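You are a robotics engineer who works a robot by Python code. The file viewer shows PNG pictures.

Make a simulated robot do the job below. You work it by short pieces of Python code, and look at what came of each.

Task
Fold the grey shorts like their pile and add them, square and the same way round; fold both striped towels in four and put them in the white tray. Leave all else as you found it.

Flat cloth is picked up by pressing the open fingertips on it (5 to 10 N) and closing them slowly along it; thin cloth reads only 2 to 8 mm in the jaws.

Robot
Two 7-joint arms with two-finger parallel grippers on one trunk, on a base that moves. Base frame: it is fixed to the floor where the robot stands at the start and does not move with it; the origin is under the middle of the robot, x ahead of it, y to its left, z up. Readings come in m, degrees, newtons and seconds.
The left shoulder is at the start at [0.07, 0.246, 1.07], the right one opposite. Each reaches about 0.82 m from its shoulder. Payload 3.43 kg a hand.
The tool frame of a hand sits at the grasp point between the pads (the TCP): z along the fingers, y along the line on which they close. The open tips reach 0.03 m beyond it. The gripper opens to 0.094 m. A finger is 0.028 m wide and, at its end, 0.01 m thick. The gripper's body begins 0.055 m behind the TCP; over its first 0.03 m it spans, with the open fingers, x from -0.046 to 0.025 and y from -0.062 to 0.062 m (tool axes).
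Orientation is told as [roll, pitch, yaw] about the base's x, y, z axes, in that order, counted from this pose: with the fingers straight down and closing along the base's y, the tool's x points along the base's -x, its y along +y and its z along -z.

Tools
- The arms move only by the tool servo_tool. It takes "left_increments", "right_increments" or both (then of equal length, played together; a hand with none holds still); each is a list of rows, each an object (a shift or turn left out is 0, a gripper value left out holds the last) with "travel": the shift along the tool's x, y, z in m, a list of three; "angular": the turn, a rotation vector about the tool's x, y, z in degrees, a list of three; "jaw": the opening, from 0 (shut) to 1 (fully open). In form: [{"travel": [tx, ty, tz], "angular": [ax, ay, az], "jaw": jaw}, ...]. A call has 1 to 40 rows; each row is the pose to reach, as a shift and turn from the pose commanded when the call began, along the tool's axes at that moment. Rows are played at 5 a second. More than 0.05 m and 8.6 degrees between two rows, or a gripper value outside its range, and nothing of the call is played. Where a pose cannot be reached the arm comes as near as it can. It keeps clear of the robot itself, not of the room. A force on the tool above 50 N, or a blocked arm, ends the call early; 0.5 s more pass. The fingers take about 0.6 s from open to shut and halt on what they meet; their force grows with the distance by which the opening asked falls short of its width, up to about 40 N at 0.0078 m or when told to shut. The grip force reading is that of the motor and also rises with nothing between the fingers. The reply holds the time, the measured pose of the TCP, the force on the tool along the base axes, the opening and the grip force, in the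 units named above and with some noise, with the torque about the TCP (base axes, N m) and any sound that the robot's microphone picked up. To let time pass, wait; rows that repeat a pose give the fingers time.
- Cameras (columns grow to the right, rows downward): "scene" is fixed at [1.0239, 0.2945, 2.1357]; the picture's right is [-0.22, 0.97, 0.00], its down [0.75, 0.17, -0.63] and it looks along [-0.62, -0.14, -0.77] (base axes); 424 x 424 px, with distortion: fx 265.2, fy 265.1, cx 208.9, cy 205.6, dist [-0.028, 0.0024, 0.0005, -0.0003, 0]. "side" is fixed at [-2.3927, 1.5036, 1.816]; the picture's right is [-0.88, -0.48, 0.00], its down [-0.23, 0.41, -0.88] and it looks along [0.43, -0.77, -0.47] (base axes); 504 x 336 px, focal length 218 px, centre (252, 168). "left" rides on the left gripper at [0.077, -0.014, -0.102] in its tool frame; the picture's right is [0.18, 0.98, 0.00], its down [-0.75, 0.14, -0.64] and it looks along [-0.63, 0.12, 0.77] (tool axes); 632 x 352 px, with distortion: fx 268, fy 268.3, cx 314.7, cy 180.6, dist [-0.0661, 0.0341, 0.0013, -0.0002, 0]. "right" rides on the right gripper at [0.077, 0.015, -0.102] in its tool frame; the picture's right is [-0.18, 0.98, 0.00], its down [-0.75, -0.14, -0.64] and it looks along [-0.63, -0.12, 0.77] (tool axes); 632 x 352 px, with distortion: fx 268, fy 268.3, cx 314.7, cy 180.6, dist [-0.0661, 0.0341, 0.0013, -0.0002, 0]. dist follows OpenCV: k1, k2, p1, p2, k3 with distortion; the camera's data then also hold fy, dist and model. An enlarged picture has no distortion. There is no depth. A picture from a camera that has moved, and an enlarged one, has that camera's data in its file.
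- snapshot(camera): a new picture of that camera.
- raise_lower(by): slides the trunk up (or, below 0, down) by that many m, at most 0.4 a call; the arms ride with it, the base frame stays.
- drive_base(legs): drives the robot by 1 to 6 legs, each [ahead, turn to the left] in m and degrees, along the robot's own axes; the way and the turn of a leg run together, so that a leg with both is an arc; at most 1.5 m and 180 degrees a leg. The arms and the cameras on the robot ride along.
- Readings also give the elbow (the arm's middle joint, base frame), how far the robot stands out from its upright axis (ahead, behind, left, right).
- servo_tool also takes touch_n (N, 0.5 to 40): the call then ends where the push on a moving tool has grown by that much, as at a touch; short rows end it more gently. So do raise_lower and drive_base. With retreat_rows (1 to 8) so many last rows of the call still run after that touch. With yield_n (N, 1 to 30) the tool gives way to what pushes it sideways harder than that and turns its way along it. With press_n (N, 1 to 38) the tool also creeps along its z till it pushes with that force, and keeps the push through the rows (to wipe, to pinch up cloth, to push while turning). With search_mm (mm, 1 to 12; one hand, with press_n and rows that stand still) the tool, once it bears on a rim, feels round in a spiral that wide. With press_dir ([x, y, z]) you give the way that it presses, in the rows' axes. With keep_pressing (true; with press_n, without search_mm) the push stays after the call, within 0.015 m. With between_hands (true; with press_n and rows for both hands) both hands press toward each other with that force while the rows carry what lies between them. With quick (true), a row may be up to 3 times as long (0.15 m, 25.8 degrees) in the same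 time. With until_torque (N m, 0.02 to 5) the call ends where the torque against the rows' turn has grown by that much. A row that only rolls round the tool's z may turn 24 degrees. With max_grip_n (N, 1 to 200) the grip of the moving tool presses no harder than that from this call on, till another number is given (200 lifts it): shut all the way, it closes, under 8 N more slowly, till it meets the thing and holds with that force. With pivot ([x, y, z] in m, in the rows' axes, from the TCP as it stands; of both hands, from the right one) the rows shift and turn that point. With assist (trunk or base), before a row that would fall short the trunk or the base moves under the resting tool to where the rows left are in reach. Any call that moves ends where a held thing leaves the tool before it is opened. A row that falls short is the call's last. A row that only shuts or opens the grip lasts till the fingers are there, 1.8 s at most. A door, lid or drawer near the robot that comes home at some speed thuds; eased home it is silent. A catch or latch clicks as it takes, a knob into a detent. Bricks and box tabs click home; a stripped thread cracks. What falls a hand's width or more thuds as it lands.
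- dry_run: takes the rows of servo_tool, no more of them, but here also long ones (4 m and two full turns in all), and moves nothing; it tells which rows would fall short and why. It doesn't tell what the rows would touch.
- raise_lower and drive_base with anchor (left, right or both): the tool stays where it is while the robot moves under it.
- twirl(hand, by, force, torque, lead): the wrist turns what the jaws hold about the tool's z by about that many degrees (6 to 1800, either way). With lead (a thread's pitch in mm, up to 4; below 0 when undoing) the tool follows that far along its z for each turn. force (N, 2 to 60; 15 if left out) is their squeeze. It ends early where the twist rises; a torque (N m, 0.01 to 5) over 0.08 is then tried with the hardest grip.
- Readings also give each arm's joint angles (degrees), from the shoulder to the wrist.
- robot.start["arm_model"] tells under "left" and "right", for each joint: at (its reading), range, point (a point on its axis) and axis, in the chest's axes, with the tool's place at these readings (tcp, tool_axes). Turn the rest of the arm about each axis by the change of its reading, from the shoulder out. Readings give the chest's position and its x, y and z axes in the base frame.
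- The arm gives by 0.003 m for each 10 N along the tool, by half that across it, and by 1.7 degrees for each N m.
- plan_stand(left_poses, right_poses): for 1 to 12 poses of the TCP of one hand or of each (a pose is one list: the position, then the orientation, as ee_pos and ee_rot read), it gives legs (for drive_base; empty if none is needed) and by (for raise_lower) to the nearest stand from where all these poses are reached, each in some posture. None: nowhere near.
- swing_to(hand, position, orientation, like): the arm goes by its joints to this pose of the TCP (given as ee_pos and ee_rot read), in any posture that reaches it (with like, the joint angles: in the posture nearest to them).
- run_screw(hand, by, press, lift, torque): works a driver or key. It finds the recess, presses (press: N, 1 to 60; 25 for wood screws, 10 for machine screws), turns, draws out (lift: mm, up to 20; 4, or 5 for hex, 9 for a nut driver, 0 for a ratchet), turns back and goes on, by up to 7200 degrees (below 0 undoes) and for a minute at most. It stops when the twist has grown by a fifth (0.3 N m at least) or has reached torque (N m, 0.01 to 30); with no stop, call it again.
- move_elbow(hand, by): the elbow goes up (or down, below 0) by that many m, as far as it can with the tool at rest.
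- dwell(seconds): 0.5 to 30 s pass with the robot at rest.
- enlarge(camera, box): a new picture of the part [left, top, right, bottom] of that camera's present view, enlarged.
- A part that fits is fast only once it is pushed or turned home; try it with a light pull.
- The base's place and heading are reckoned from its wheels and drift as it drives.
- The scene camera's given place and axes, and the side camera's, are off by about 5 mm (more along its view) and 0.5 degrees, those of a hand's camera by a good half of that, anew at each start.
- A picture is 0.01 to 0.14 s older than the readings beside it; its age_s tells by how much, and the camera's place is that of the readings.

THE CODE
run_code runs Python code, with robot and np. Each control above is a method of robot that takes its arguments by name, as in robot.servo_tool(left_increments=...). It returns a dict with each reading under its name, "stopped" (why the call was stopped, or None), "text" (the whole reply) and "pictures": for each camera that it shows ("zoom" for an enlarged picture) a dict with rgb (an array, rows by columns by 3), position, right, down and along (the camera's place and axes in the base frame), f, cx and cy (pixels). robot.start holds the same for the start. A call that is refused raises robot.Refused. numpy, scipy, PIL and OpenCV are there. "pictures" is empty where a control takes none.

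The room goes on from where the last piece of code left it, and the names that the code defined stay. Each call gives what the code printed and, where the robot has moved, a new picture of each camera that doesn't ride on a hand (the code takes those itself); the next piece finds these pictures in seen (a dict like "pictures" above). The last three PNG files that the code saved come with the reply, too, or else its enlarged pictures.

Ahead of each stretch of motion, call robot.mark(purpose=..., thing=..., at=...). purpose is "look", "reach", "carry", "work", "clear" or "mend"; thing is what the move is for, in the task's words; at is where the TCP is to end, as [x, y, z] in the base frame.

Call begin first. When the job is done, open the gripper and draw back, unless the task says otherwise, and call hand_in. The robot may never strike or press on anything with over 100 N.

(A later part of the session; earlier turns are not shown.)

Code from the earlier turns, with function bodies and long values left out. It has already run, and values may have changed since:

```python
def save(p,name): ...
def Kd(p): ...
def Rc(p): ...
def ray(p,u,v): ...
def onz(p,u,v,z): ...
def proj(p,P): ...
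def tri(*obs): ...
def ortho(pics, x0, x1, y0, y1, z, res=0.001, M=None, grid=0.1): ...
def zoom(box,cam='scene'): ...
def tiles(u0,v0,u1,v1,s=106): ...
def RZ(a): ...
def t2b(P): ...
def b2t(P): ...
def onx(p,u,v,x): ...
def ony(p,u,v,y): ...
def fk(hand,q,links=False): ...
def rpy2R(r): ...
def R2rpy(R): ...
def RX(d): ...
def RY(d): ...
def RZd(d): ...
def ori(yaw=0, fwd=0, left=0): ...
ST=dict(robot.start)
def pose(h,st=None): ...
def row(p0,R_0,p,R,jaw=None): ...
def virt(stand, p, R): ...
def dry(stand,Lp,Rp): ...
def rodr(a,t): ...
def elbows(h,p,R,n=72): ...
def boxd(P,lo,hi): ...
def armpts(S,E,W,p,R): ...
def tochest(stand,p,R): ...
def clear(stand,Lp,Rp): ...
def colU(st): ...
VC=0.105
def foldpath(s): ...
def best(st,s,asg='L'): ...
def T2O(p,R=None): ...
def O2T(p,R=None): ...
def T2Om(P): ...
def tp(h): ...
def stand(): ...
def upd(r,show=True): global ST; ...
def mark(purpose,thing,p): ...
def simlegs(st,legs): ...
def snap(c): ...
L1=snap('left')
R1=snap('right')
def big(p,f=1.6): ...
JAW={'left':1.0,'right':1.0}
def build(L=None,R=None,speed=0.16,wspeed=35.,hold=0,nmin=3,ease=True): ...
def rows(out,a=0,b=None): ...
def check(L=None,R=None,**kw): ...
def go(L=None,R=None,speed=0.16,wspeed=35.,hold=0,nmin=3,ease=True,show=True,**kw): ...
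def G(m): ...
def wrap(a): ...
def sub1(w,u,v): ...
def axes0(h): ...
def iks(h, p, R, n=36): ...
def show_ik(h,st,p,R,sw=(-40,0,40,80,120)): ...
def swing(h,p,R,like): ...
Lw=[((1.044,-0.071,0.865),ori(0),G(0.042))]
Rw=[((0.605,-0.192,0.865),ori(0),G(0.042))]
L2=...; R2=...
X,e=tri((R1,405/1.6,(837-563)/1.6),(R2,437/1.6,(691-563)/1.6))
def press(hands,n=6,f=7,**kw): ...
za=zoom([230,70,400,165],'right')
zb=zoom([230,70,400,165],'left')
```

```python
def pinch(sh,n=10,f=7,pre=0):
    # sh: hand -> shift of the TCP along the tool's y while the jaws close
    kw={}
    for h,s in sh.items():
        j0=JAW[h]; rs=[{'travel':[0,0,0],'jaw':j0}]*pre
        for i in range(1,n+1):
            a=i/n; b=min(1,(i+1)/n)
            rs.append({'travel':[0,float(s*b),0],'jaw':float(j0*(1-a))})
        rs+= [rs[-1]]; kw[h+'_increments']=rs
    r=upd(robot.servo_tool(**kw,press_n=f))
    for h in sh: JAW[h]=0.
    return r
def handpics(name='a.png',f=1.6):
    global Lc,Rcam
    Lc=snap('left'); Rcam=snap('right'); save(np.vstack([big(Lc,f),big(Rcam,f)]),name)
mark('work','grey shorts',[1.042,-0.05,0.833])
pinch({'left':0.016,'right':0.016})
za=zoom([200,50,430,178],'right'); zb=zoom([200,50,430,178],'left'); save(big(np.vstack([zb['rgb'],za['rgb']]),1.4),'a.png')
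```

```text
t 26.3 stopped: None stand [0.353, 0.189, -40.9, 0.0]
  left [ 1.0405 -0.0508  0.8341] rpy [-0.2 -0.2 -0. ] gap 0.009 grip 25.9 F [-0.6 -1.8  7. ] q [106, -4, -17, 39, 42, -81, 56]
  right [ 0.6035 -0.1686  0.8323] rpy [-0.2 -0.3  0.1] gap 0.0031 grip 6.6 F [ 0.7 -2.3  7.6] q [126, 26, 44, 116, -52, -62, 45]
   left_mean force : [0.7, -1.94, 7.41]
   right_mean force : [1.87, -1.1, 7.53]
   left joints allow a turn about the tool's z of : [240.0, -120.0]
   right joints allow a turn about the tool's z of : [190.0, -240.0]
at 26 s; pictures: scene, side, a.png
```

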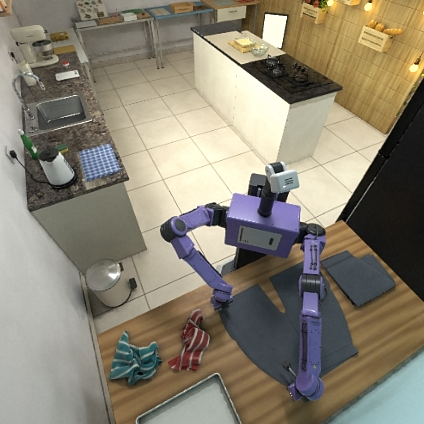

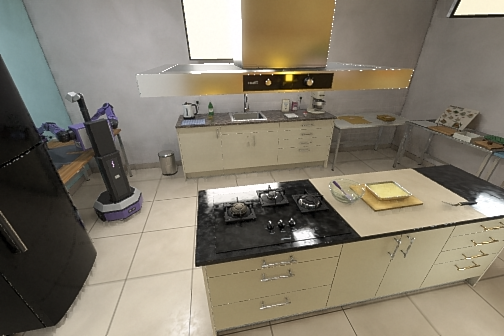

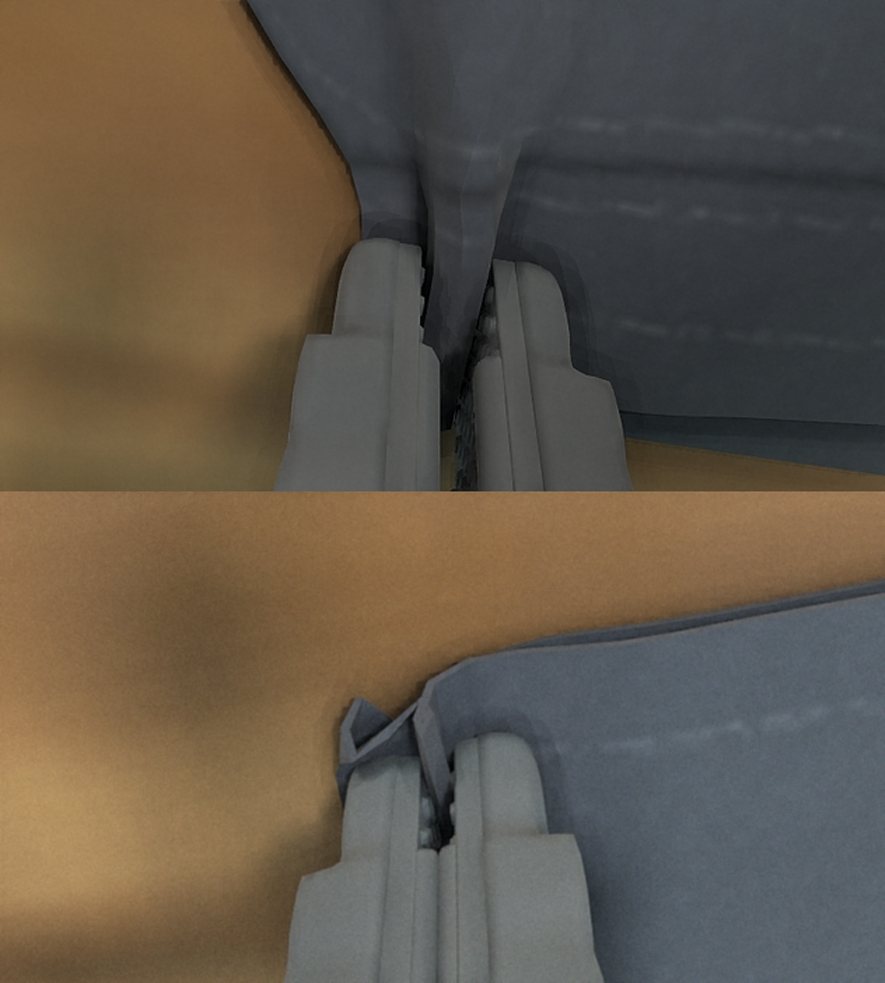

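```python
ZT=0.80
def tipw(tip,R,j=None): return (np.array(tip,float)-0.03*R[:,2],R,j)
def arc(r,s,k=0.95,e=1.6,z0=0.806):
    a=np.pi*s; c,sn=np.cos(a),np.sin(a); n=(abs(c)**e+abs(sn)**e)**(-1/e)
    return -r*c*n,z0+k*r*sn*n
Lw=[];Rw=[]
for s in [0.05,0.125,0.25,0.375,0.5]:
    v,z=arc(0.155,s); Lw.append(tipw((1.040,VC+v,z),ori(0,20*s,0)))
    v,z=arc(0.273,s); Rw.append(tipw((0.604+0.012*s,VC+v,z),ori(0,0,20*s)))
if check(Lw,Rw,speed=0.12):
    mark('work','grey shorts',Rw[-1][0]); go(Lw,Rw,speed=0.12)
    handpics(); save(big(zoom([190,230,380,420]),2),'b.png')
```

```text
19 rows: every row is in reach
t 30.6 stopped: None stand [0.353, 0.189, -40.9, -0.0]
  left [1.0367 0.1053 0.9796] rpy [ 0.1 -9.7 -0.2] gap 0.0088 grip 24.9 F [ 0.3 -0.9  0. ] q [144, -6, -24, 86, 34, -64, 33]
  right [0.6119 0.1005 1.091 ] rpy [ 9.8  0.2 -0.3] gap 0.0029 grip 6.3 F [-0.3 -0.7 -2. ] q [152, 7, 77, 104, 3, -85, 64]
   left joints allow a turn about the tool's z of : [260.0, -70.0]
   right joints allow a turn about the tool's z of : [120.0, -320.0]
at 31 s; pictures: scene, side, a.png, b.png
```

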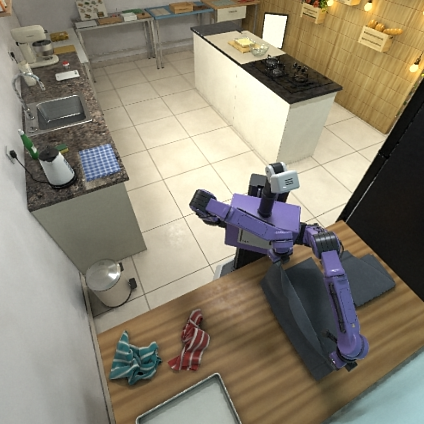

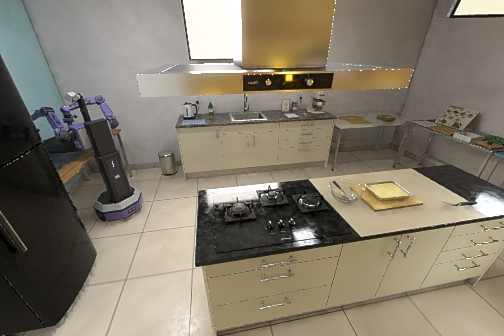

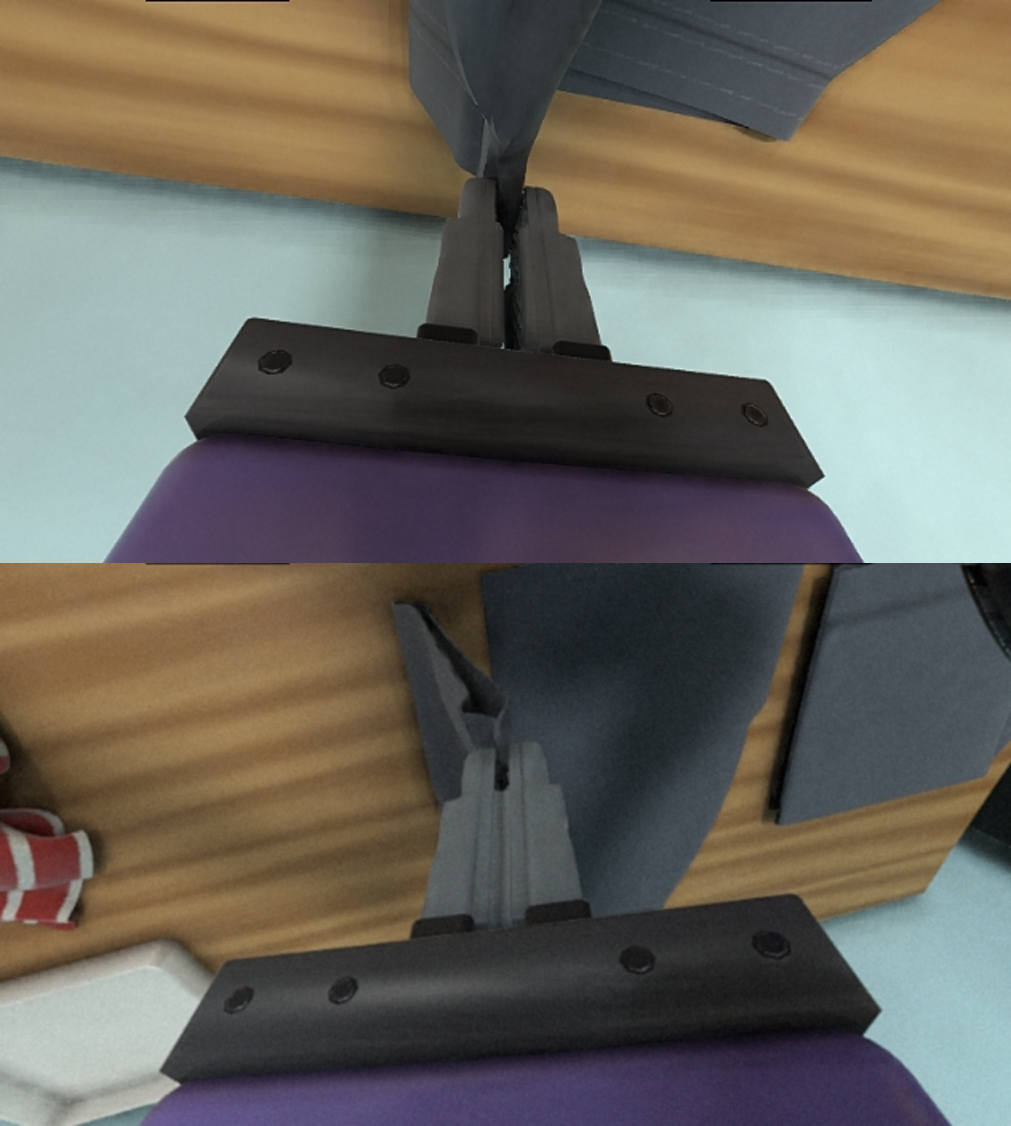

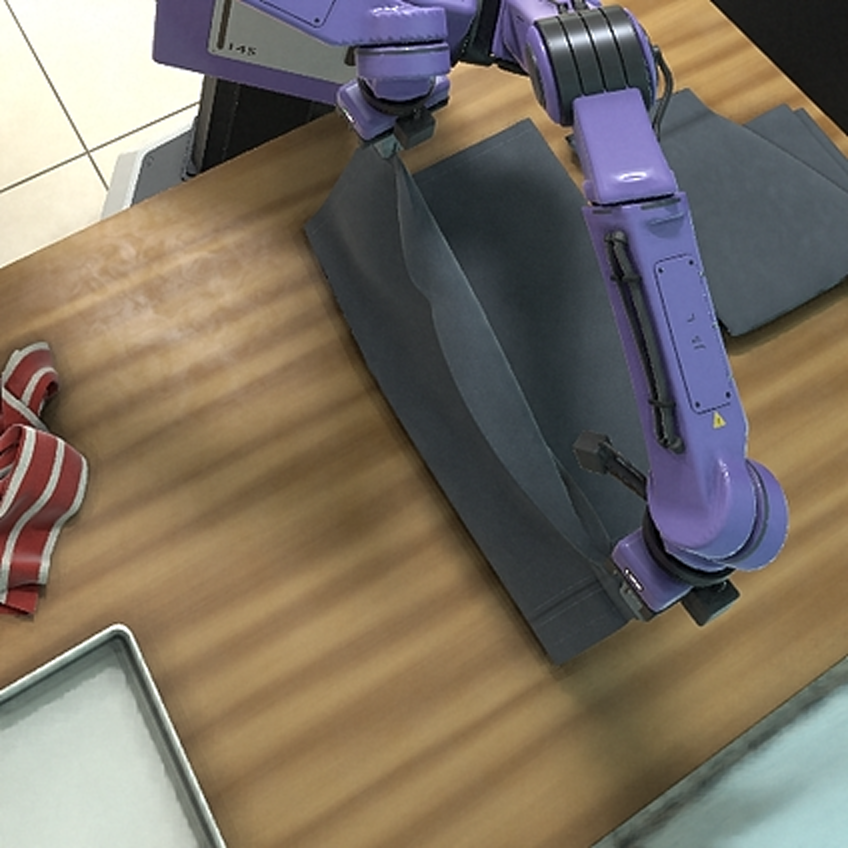

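```python
st=stand()
def W(s,ff,nl,fl=0):
    v,z=arc(0.150,s); a=tipw((1.040,VC+v,z),ori(0,ff,fl))
    v,z=arc(0.270,s); b=tipw((0.604+0.012*min(s,1-s),VC+v,z),ori(0,0,nl)); return a,b
for s,ff,nl in [(0.5,10,10),(0.5,25,10),(0.58,25,20),(0.62,25,25),(0.75,25,30),(0.9,22,30),(1,20,30),(1,20,20),(1,10,30)]:
    a,b=W(s,ff,nl); print(s,ff,nl,[round(float(clear((st[0],st[1],h,0),a[:2],b[:2])),3) for h in(-41,-30,-20,-15,-10,-5,0,5)])
for nl in (25,35,42):
    a=tipw((1.04,0.32,0.81),ori(0,20)); b=tipw((0.604,0.44,0.81),ori(0,0,nl)); print('wipe end',nl,[round(float(clear((st[0],st[1],h,0),a[:2],b[:2])),3) for h in(-41,-30,-20,-15,-10,-5,0,5)])
```

```text
0.5 10 10 [0.035, 0.052, 0.056, 0.039, -1.0, -1.0, -1.0, -1.0]
0.5 25 10 [0.035, 0.052, 0.064, 0.055, 0.04, 0.023, -1.0, -1.0]
0.58 25 20 [0.026, 0.038, 0.042, 0.041, 0.04, 0.036, 0.019, -1.0]
0.62 25 25 [0.011, 0.025, 0.032, 0.034, 0.033, 0.031, 0.026, -1.0]
0.75 25 30 [-1.0, -0.011, 0.007, 0.014, 0.019, 0.023, 0.026, 0.025]
0.9 22 30 [-1.0, -1.0, -0.019, -0.006, 0.005, 0.015, 0.024, 0.031]
1 20 30 [-1.0, -1.0, -1.0, -0.014, -0.0, 0.012, 0.023, 0.032]
1 20 20 [-1.0, -1.0, -1.0, -1.0, -1.0, 0.01, 0.023, 0.033]
1 10 30 [-1.0, -1.0, -1.0, -0.014, -0.0, 0.012, 0.023, -1.0]
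wipe end 25 [-1.0, -1.0, -1.0, -1.0, -1.0, -1.0, -1.0, 0.021]
wipe end 35 [-1.0, -1.0, -1.0, -1.0, -1.0, 0.01, 0.022, 0.03]
wipe end 42 [-1.0, -1.0, -1.0, -1.0, -0.003, 0.009, 0.023, 0.036]
at 31 s; pictures: none, as the robot has not moved
```

```python
a,b=W(0.58,29,20)
if check([a],[b],speed=0.1):
    mark('work','grey shorts',W(1,20,30)[1][0]); go([a],[b],speed=0.1)
    r=upd(robot.drive_base(legs=[[0,41]],anchor='both')); print(r['text'][-300:])
    handpics(); save(big(zoom([190,230,380,420]),2),'b.png')
```

```text
6 rows: every row is in reach
t 33.4 stopped: None stand [0.353, 0.189, -40.9, 0.0]
  left [1.0254 0.1412 0.9663] rpy [  0.1 -29.3   0. ] gap 0.0088 grip 24.7 F [ 1.3 -0.8  1. ] q [152, -15, -25, 109, 31, -29, 18]
  right [0.6091 0.1595 1.0745] rpy [20.3  0.   0.1] gap 0.0029 grip 6.2 F [-0.  -0.4 -2.6] q [148, 4, 80, 105, 2, -72, 61]
   left joints allow a turn about the tool's z of : [270.0, -20.0]
   right joints allow a turn about the tool's z of : [50.0, -240.0]
t 35.1 stopped: None stand [0.356, 0.19, -37.4, 0.0]
  left [1.0255 0.1413 0.9663] rpy [  0.2 -29.3   0.1] gap 0.0088 grip 24.5 F [ 0.8 -0.3  0.7] q [150, -17, -22, 105, 31, -31, 20]
  right [0.6094 0.1595 1.0741] rpy [20.3  0.   0.1] gap 0.0029 grip 6.4 F [-0.4 -0.5 -2.2] q [150, 6, 78, 108, 2, -70, 62]
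   cut short : leg 1
ght_elbow: [0.387, 0.129, 1.318]
trunk travel left (down, up): [-0.65, 0.19]
robot x, y, heading: [0.1563, 0.3717, 1.7]
stands out: [0.59, 0.27, 0.4, 0.31]
chest position: [0.1563, 0.3721, 1.0701]
chest axes: [[0.9995, 0.0312, -0.0003], [-0.0312, 0.9995, 0.0], [0.0003, 0.0001, 1.0]]
cut short: leg 1
at 36 s; pictures: scene, side, a.png, b.png
```

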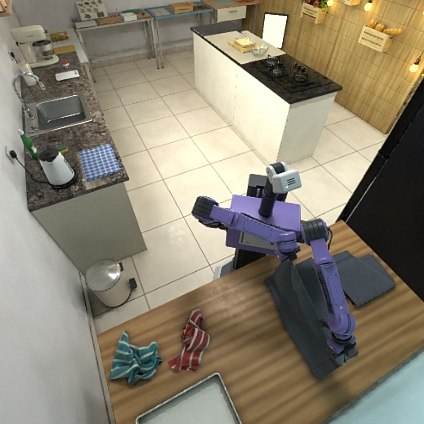

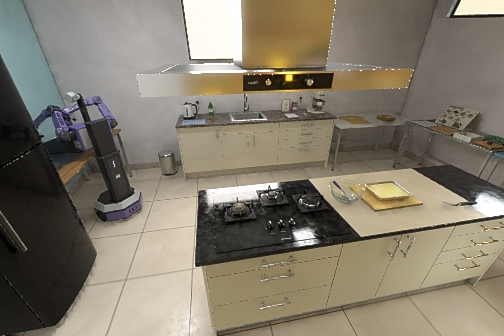

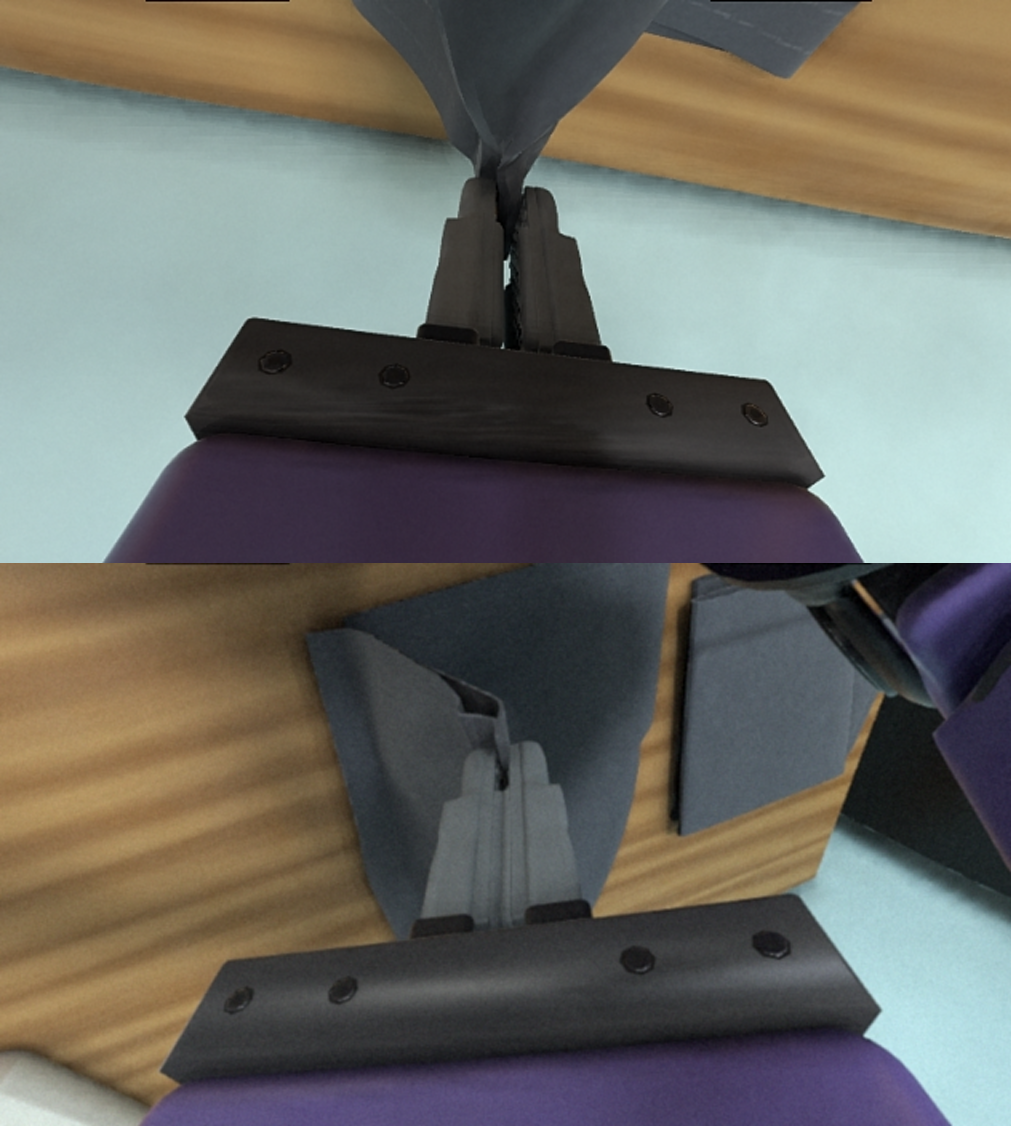

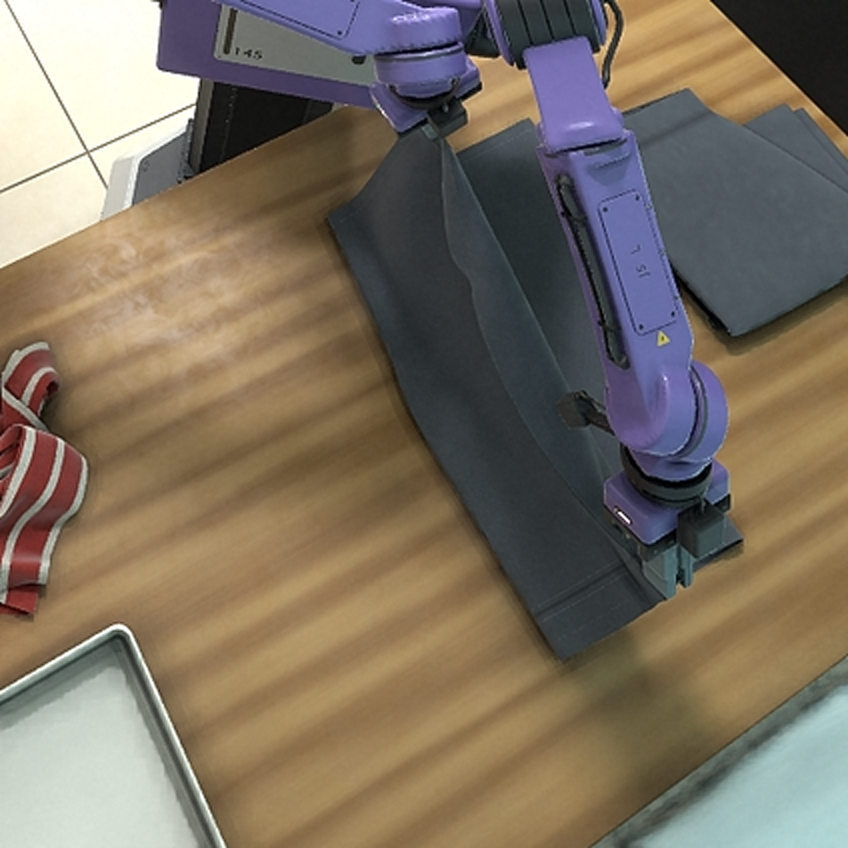

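```python
print(r['text'])
st=stand()
p,R=tochest(st,*tp('left')); print(p, 'elbow',tochest(st,O2T(ST['left_elbow']),np.eye(3))[0])
show_ik('left',st,*tp('left'),sw=(-40,-30,-20,-10,0,20,40,60))
for h in(-20,0):
    print('heading',h); show_ik('left',(st[0],st[1],h,0),*tp('left'),sw=(-20,0,20,40,60,90)); print('   right'); show_ik('right',(st[0],st[1],h,0),*tp('right'),sw=(20,40,60,80,100))
```

```text
t: 35.1
left_ee_pos: [0.7067, 0.7564, 0.9663]
left_ee_rot: [0.2, -29.3, 39.2]
left_wrist_force: [0.8, 0.3, 0.7]
left_ft_torque: [-0.04, 0.2, 0.01]
left_finger_gap: 0.0088
left_grip_force: 24.5
left_joint angles: [150.5, -16.8, -22.2, 105.2, 31.1, -30.7, 19.9]
left_elbow: [0.383, 0.552, 1.301]
right_ee_pos: [0.3723, 0.5081, 1.0741]
right_ee_rot: [20.3, 0.0, 39.2]
right_wrist_force: [0.0, -0.6, -2.2]
right_ft_torque: [0.21, 0.01, -0.03]
right_finger_gap: 0.0029
right_grip_force: 6.4
right_joint angles: [149.5, 6.5, 78.5, 107.8, 2.3, -70.4, 62.3]
right_elbow: [0.387, 0.129, 1.318]
trunk travel left (down, up): [-0.65, 0.19]
robot x, y, heading: [0.1563, 0.3717, 1.7]
stands out: [0.59, 0.27, 0.4, 0.31]
chest position: [0.1563, 0.3721, 1.0701]
chest axes: [[0.9995, 0.0312, -0.0003], [-0.0312, 0.9995, 0.0], [0.0003, 0.0001, 1.0]]
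cut short: leg 1
[ 0.5614  0.3679 -0.1037] elbow [0.2318 0.1732 0.231 ]
    sw -30 [149, -21, -26, 105, 41, -33, 13] [0.24 0.16 0.22]
    sw -20 [152, -13, -19, 105, 20, -29, 28] [0.23 0.19 0.24]
    sw -10 [154, -5, -13, 105, -3, -29, 45] [0.22 0.23 0.25]
    sw -10 [154, -5, -13, 105, 163, 29, -150] [0.22 0.23 0.25]
    sw 0 [156, 4, -8, 105, -22, -32, 61] [0.21 0.27 0.25]
    sw 0 [156, 4, -8, 105, 141, 32, -135] [0.21 0.27 0.25]
    sw 20 [157, 20, 3, 105, -49, -45, 84] [0.2  0.35 0.24]
    sw 20 [157, 20, 3, 105, 108, 45, -119] [0.2  0.35 0.24]
    sw 40 [154, 37, 15, 105, -62, -61, 96] [0.2  0.41 0.2 ]
    sw 40 [154, 37, 15, 105, 85, 61, -117] [0.2  0.41 0.2 ]
    sw 60 [144, 52, 33, 105, -70, -79, 103] [0.2  0.47 0.14]
    sw 60 [144, 52, 33, 105, 65, 79, -122] [0.2  0.47 0.14]
heading -20
    sw -20 [144, -21, -5, 85, 18, -39, 38] [0.25 0.15 0.2 ]
    sw 0 [143, -7, 9, 85, -16, -41, 60] [0.26 0.21 0.21]
    sw 0 [143, -7, 9, 85, 143, 41, -141] [0.26 0.21 0.21]
    sw 20 [140, 7, 23, 85, -40, -51, 78] [0.28 0.27 0.2 ]
    sw 20 [140, 7, 23, 85, 113, 51, -129] [0.28 0.27 0.2 ]
    sw 40 [132, 19, 39, 85, -57, -64, 90] [0.29 0.33 0.17]
    sw 40 [132, 19, 39, 85, 89, 64, -125] [0.29 0.33 0.17]
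    sw 60 [120, 29, 57, 85, -68, -79, 97] [0.31 0.36 0.12]
    sw 60 [120, 29, 57, 85, 67, 79, -129] [0.31 0.36 0.12]
    sw 90 [96, 35, 92, 85, -81, -103, 102] [0.32 0.39 0.03]
    sw 90 [96, 35, 92, 85, 35, 103, -142] [0.32 0.39 0.03]
   right
    sw 20 [169, 15, 61, 120, 16, -64, 57] [ 0.14 -0.3   0.28]
    sw 20 [169, 15, 61, 120, 161, 64, -158] [ 0.14 -0.3   0.28]
    sw 40 [151, 22, 75, 120, -5, -68, 77] [ 0.21 -0.33  0.24]
    sw 40 [151, 22, 75, 120, 137, 68, -140] [ 0.21 -0.33  0.24]
    sw 60 [131, 25, 91, 120, -20, -80, 96] [ 0.28 -0.34  0.18]
    sw 60 [131, 25, 91, 120, 114, 80, -129] [ 0.28 -0.34  0.18]
    sw 80 [111, 22, 107, 120, -29, -96, 113] [ 0.33 -0.33  0.11]
    sw 80 [111, 22, 107, 120, 93, 96, -125] [ 0.33 -0.33  0.11]
    sw 100 [94, 14, 120, 120, -32, -116, 130] [ 0.36 -0.29  0.03]
    sw 100 [94, 14, 120, 120, 71, 116, -127] [ 0.36 -0.29  0.03]
heading 0
    sw 20 [123, -17, 34, 51, -27, -62, 66] [0.31 0.15 0.13]
    sw 20 [123, -17, 34, 51, 120, 62, -148] [0.31 0.15 0.13]
    sw 40 [117, -10, 50, 51, -46, -69, 74] [0.33 0.17 0.11]
    sw 40 [117, -10, 50, 51, 96, 69, -144] [0.33 0.17 0.11]
    sw 60 [109, -5, 67, 51, -62, -79, 79] [0.34 0.19 0.08]
    sw 60 [109, -5, 67, 51, 73, 79, -145] [0.34 0.19 0.08]
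    sw 90 [95, -3, 93, 51, -83, -94, 83] [0.36 0.2  0.03]
    sw 90 [95, -3, 93, 51, 40, 94, -153] [0.36 0.2  0.03]
   right
    sw 40 [165, 40, 63, 135, -6, -69, 90] [ 0.15 -0.41  0.23]
    sw 40 [165, 40, 63, 135, 136, 69, -128] [ 0.15 -0.41  0.23]
    sw 40 [-15, 140, -117, 135, -6, -69, 90] [ 0.15 -0.41  0.23]
    sw 40 [-15, 140, -117, 135, 136, 69, -128] [ 0.15 -0.41  0.23]
    sw 60 [140, 45, 86, 135, -19, -81, 110] [ 0.22 -0.43  0.17]
    sw 60 [140, 45, 86, 135, 115, 81, -116] [ 0.22 -0.43  0.17]
    sw 60 [-40, 135, -94, 135, -19, -81, 110] [ 0.22 -0.43  0.17]
    sw 60 [-40, 135, -94, 135, 115, 81, -116] [ 0.22 -0.43  0.17]
    sw 80 [113, 42, 109, 135, -26, -97, 128] [ 0.28 -0.42  0.1 ]
    sw 80 [113, 42, 109, 135, 95, 97, -111] [ 0.28 -0.42  0.1 ]
    sw 100 [92, 33, 128, 135, -26, -118, 147] [ 0.32 -0.38  0.03]
    sw 100 [92, 33, 128, 135, 74, 118, -113] [ 0.32 -0.38  0.03]
at 36 s; pictures: none, as the robot has not moved
```

```python
mark('work','grey shorts',tp('left')[0])
def elb(h): return np.round(tochest(stand(),O2T(ST[h+'_elbow']),np.eye(3))[0],3)
r=upd(robot.move_elbow(hand='left',by=0.04)); print(elb('left'))
```

```text
t 36.9 stopped: None stand [0.356, 0.19, -37.4, -0.0]
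  left [1.0256 0.1412 0.9663] rpy [  0.1 -29.3   0.1] gap 0.0088 grip 24.9 F [0.9 0.2 0.6] q [154, -8, -15, 105, 6, -29, 38]
  right [0.6093 0.1597 1.0741] rpy [20.3  0.1  0.1] gap 0.0029 grip 5.9 F [ 0.1 -0.5 -2.4] q [150, 6, 78, 108, 2, -70, 62]
   left hand out of reach, approached as far as the arm can : row 1
[0.223 0.216 0.245]
at 37 s; pictures: scene, side
```

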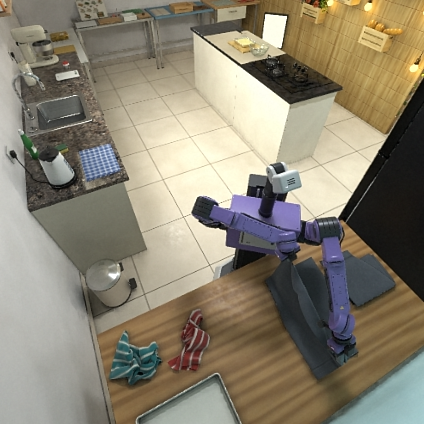

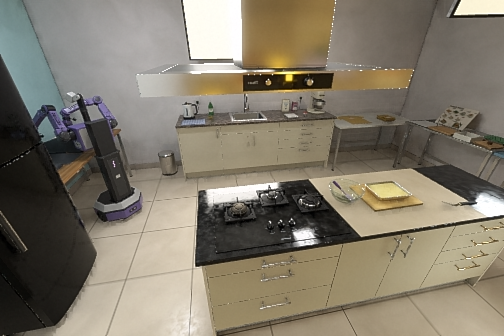

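```python
st=stand(); q0=np.array(ST['left_joint angles'])
sol={int(round(ph)):q for q,E,ph in iks('left',*tochest(st,*tp('left')),n=36) if q[5]<0 and q[0]>0}
for sw in (20,30,40,50):
    q1=sol[sw]; P0,Q0=fk('left',q0); dev=[RZd(st[2])@(fk('left',q0+(q1-q0)*a)[0]-P0) for a in (0.25,0.5,0.75,1)]
    print(sw,np.round(q1),np.round(dev,3).tolist())
```

```text
20 [157.  20.   3. 105. -49. -45.  84.] [[-0.009, 0.003, -0.011], [-0.012, 0.005, -0.015], [-0.009, 0.004, -0.011], [0.0, 0.001, -0.0]]
30 [156.  29.   8. 105. -56. -53.  91.] [[-0.015, 0.003, -0.019], [-0.021, 0.004, -0.025], [-0.016, 0.003, -0.018], [0.0, 0.001, -0.0]]
40 [154.  37.  15. 105. -62. -61.  96.] [[-0.023, 0.002, -0.028], [-0.032, 0.002, -0.036], [-0.024, 0.001, -0.027], [0.0, 0.001, -0.0]]
50 [150.  45.  23. 105. -67. -70. 100.] [[-0.033, -0.002, -0.039], [-0.047, -0.004, -0.049], [-0.035, -0.006, -0.036], [0.0, 0.001, -0.0]]
at 37 s; pictures: none, as the robot has not moved
```

```python
swing('left',*tp('left'),sol[30]); print(elb('left'))
if ST['left_joint angles'][1]>10:
    r=upd(robot.drive_base(legs=[[0,37.5]],anchor='both')); print(elb('left'),elb('right'))
```

```text
t 39.0 stopped: None stand [0.356, 0.19, -37.4, -0.0]
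  left [1.0258 0.1413 0.9662] rpy [ -0.  -29.1   0.2] gap 0.0087 grip 24.1 F [ 0.6 -0.8  0.4] q [156, 25, 6, 105, -53, -49, 88]
  right [0.6093 0.1597 1.0742] rpy [20.3  0.   0.1] gap 0.0029 grip 6.1 F [-0.1 -0.7 -2.9] q [150, 6, 78, 108, 2, -70, 62]
[0.203 0.366 0.229]
t 45.3 stopped: None stand [0.355, 0.188, 0.5, -0.0]
  left [1.0252 0.1438 0.9664] rpy [  0.3 -29.4   0.3] gap 0.0088 grip 25.4 F [0.2 1.  0.7] q [120, -13, 43, 50, -38, -66, 70]
  right [0.6089 0.161  1.0739] rpy [20.4  0.1  0.4] gap 0.0029 grip 6.0 F [ 0.8  0.5 -1.6] q [170, 38, 59, 134, -2, -67, 85]
[0.322 0.162 0.117] [ 0.128 -0.402  0.237]
at 45 s; pictures: scene, side
```

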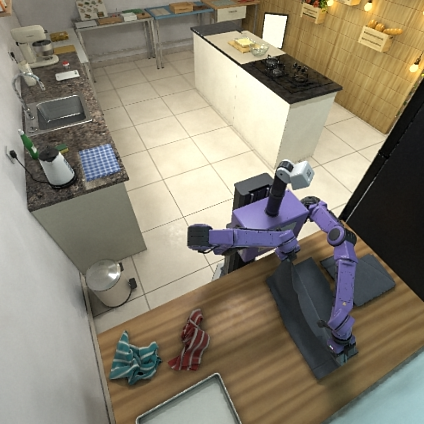

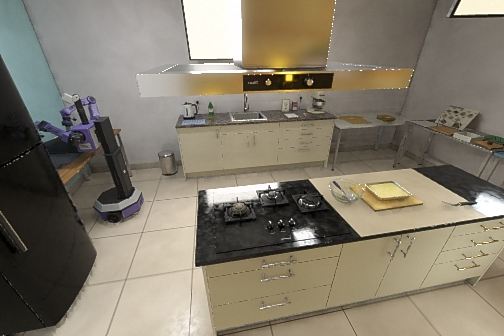

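```python
def half(nlE,flE,ffE=20):
    Lw=[];Rw=[]
    for s,ff,nl,fl in [(0.68,27,25,flE*0.3),(0.8,24,max(25,nlE),flE*0.6),(0.9,22,max(20,nlE),flE*0.85),(1.0,ffE,nlE,flE)]:
        v,z=arc(0.150,s,z0=0.818); Lw.append(tipw((1.040,VC+v,z),ori(0,ff,fl)))
        v,z=arc(0.270,s,k=0.8,z0=0.816); Rw.append(tipw((0.604+0.012*(1-s),VC+v,z),ori(0,0,nl)))
    return Lw,Rw
for a in [(30,-35),(20,-35),(10,-35),(0,-35),(20,-20)]:
    print(a); check(*half(*a),speed=0.13)
```

```text
(30, -35)
14 rows: every row is in reach
(20, -35)
15 rows: every row is in reach
(10, -35)
15 rows: every row is in reach
(0, -35)
15 rows: every row is in reach
(20, -20)
15 rows: every row is in reach
at 46 s; pictures: scene, side
```

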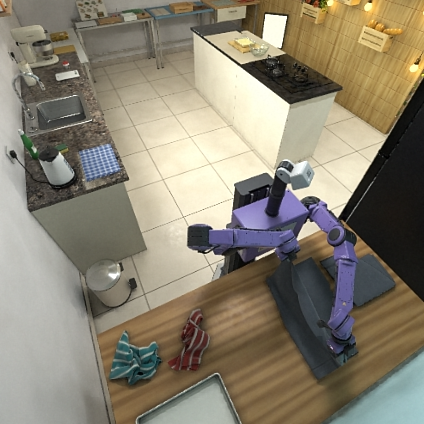

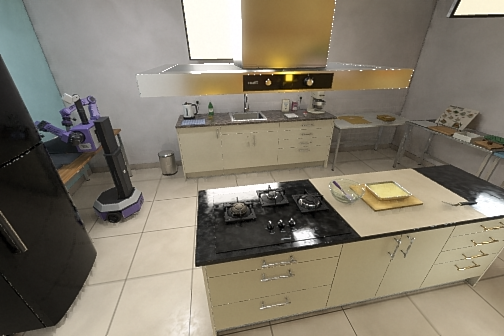

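```python
Lw,Rw=half(12,-35)
mark('work','grey shorts',Rw[-1][0]); go(Lw,Rw,speed=0.13)
def look(box=(190,230,400,424),reg=(0.45,1.15,-0.1,0.8),z=0.805,name='b.png',res=0.001,grid=0.05):
    global TT
    TT=[snap('scene')]+tiles(*box); im=ortho(TT,*reg,z,res,t2b,grid); save(im,name); return im
handpics(); look()
```

```text
t 50.5 stopped: None stand [0.355, 0.188, 0.5, 0.0]
  left [1.0299 0.2707 0.8409] rpy [-36.7 -16.4  11.8] gap 0.0088 grip 24.6 F [-0.7  0.6  0.8] q [100, 25, 57, 68, -35, -38, 36]
  right [0.6041 0.3685 0.8449] rpy [12.  -0.1 -0.1] gap 0.0029 grip 6.8 F [ 0.8 -0.4 -0.1] q [116, -13, 71, 106, -59, -58, 128]
   left joints allow a turn about the tool's z of : [220.0, -180.0]
   right joints allow a turn about the tool's z of : [50.0, -320.0]
at 51 s; pictures: scene, side, a.png, b.png
```

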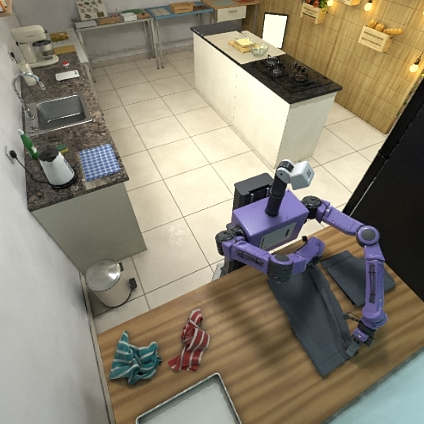

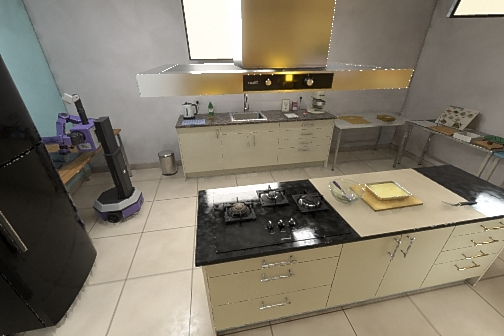

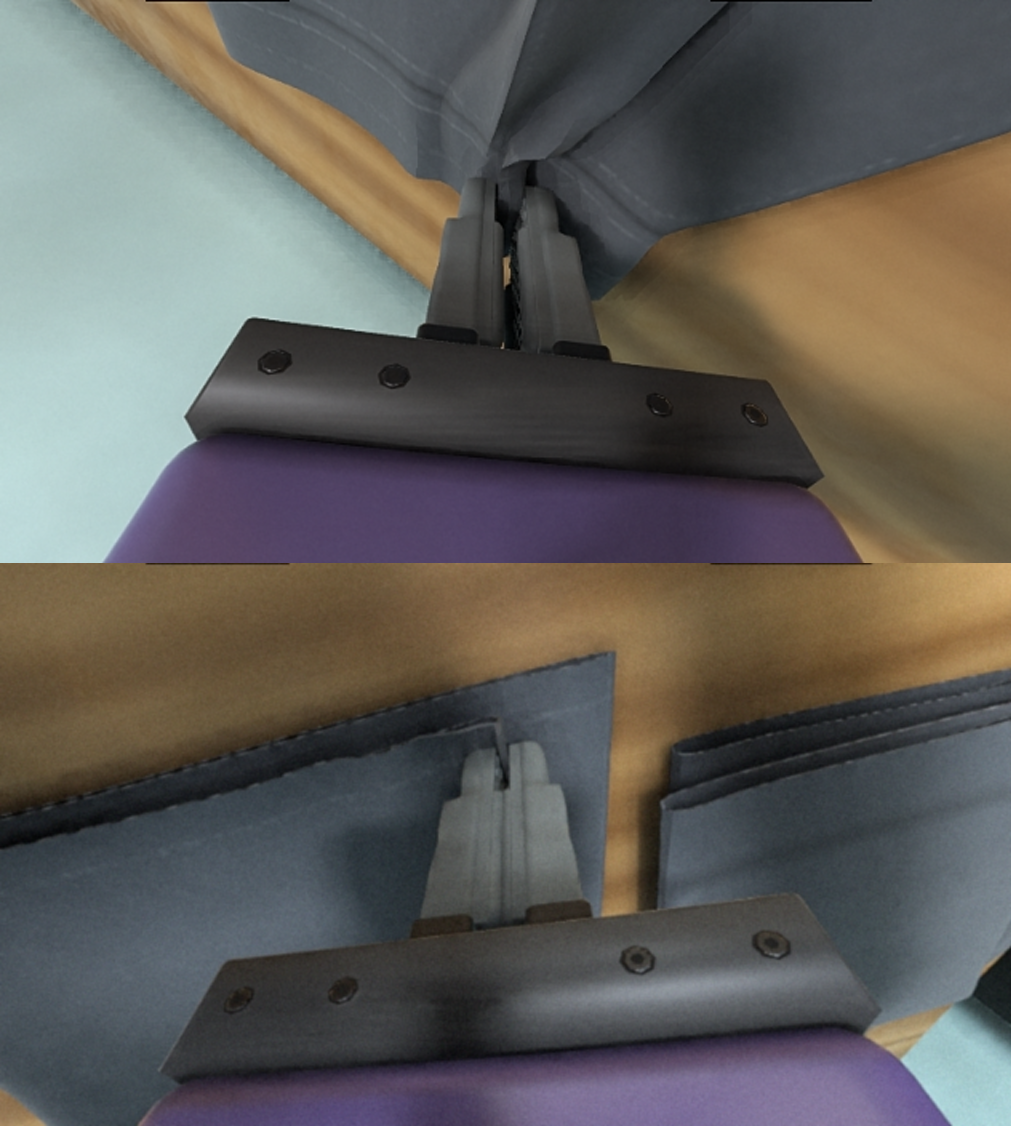

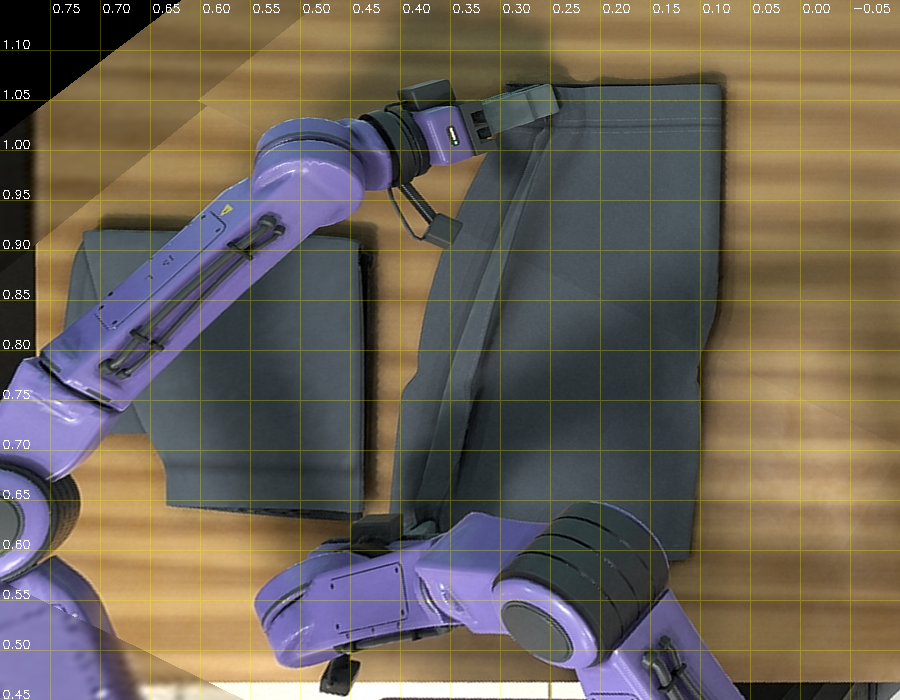

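```python
zp=zoom([400,50,632,180],'right'); save(big(zp,1.8),'a.png')
zq=zoom([200,40,420,163],'right'); save(big(zq,1.8),'b.png')
save(ortho([Rcam],0.5,0.9,0.05,0.75,0.805,0.0007,T2Om,0.05),'c.png')
```

```text
at 51 s; pictures: a.png, b.png, c.png
```

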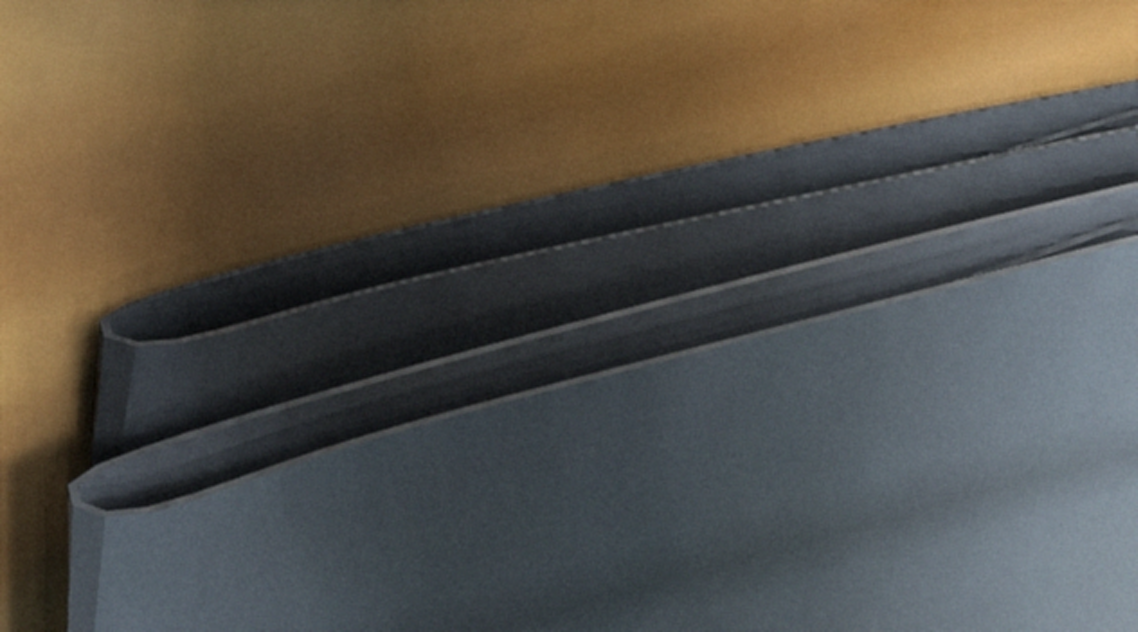

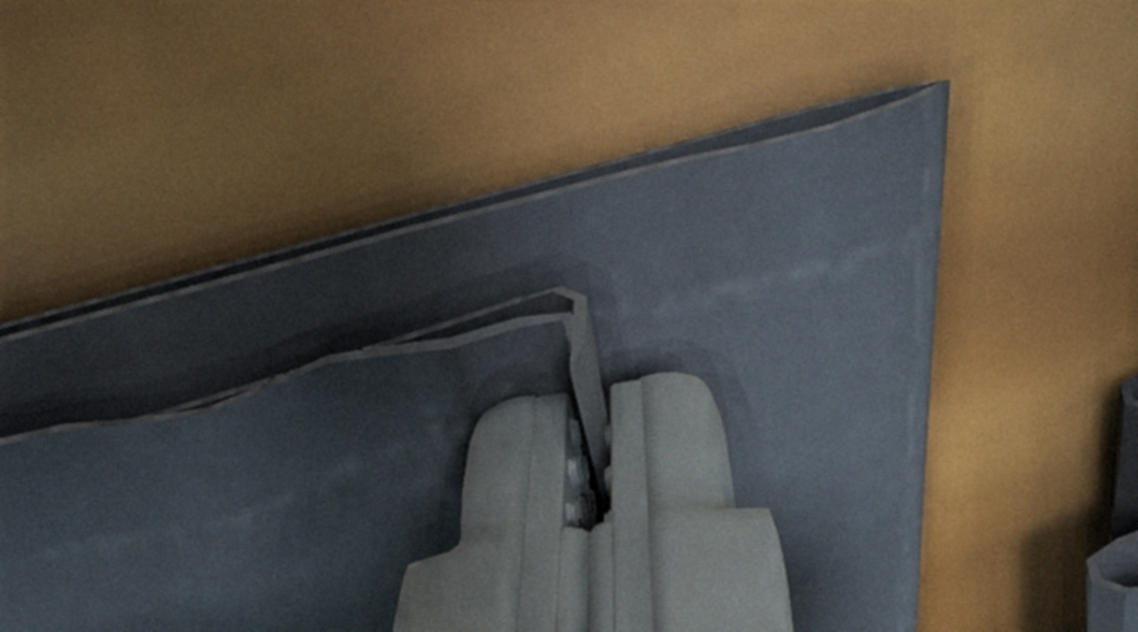

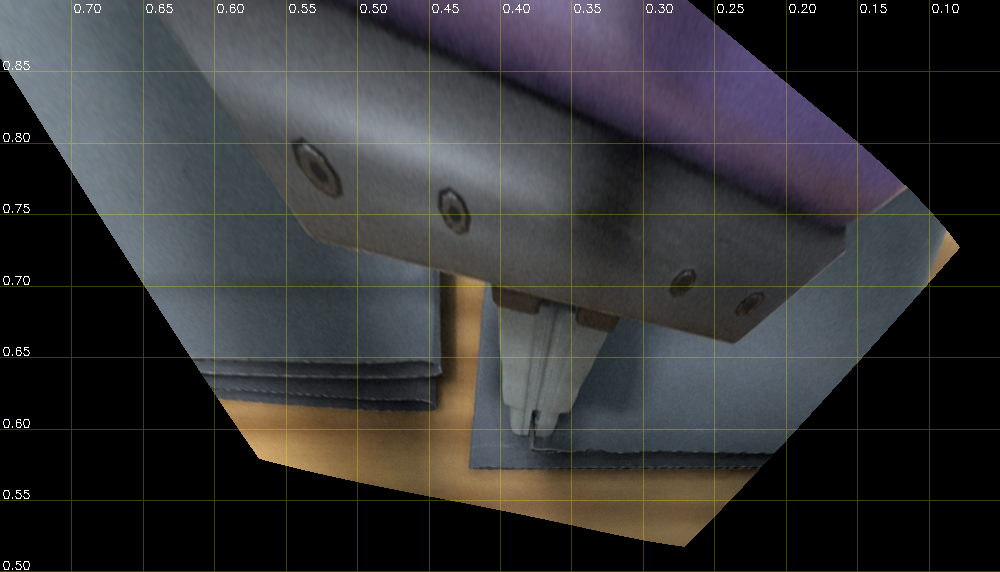

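```python
RL=ori(0,20,-35); RR=ori(0,0,15)
Lw=[tipw((1.038,0.283,0.820),RL,0)]; Rw=[tipw((0.597,0.402,0.816),RR,0)]
Lw2=[tipw((1.038,0.287,0.824),RL,G(0.025)),tipw((1.036,0.315,0.835),RL,G(0.035)),tipw((1.01,0.345,0.89),ori(0,15,-20),G(0.04))]
Rw2=[tipw((0.597,0.406,0.817),ori(0,0,17),G(0.02)),tipw((0.597,0.432,0.828),ori(0,0,25),G(0.03)),tipw((0.61,0.43,0.88),ori(0,0,25),G(0.04))]
if check(Lw+Lw2,Rw+Rw2,speed=0.06):
    mark('work','grey shorts',Rw[-1][0]); go(Lw,Rw,speed=0.05,show=False)
    mark('clear','grey shorts',Rw2[-1][0]); go(Lw2,Rw2,speed=0.07)
    handpics(); look()
```

```text
14 rows: every row is in reach
t 55.1 stopped: None stand [0.355, 0.188, 0.5, 0.0]
  left [1.0031 0.3556 0.9172] rpy [-20.9 -14.    5.3] gap 0.0393 grip 0.1 F [ 0.1  0.3 -0.5] q [116, 31, 51, 75, -34, -60, 45]
  right [0.6098 0.417  0.9076] rpy [24.8  0.1 -0. ] gap 0.04 grip 0.0 F [ 0.2 -0.5 -1.2] q [117, -10, 78, 104, -63, -53, 127]
   left joints allow a turn about the tool's z of : [230.0, -170.0]
   right joints allow a turn about the tool's z of : [60.0, -310.0]
at 55 s; pictures: scene, side, a.png, b.png
```

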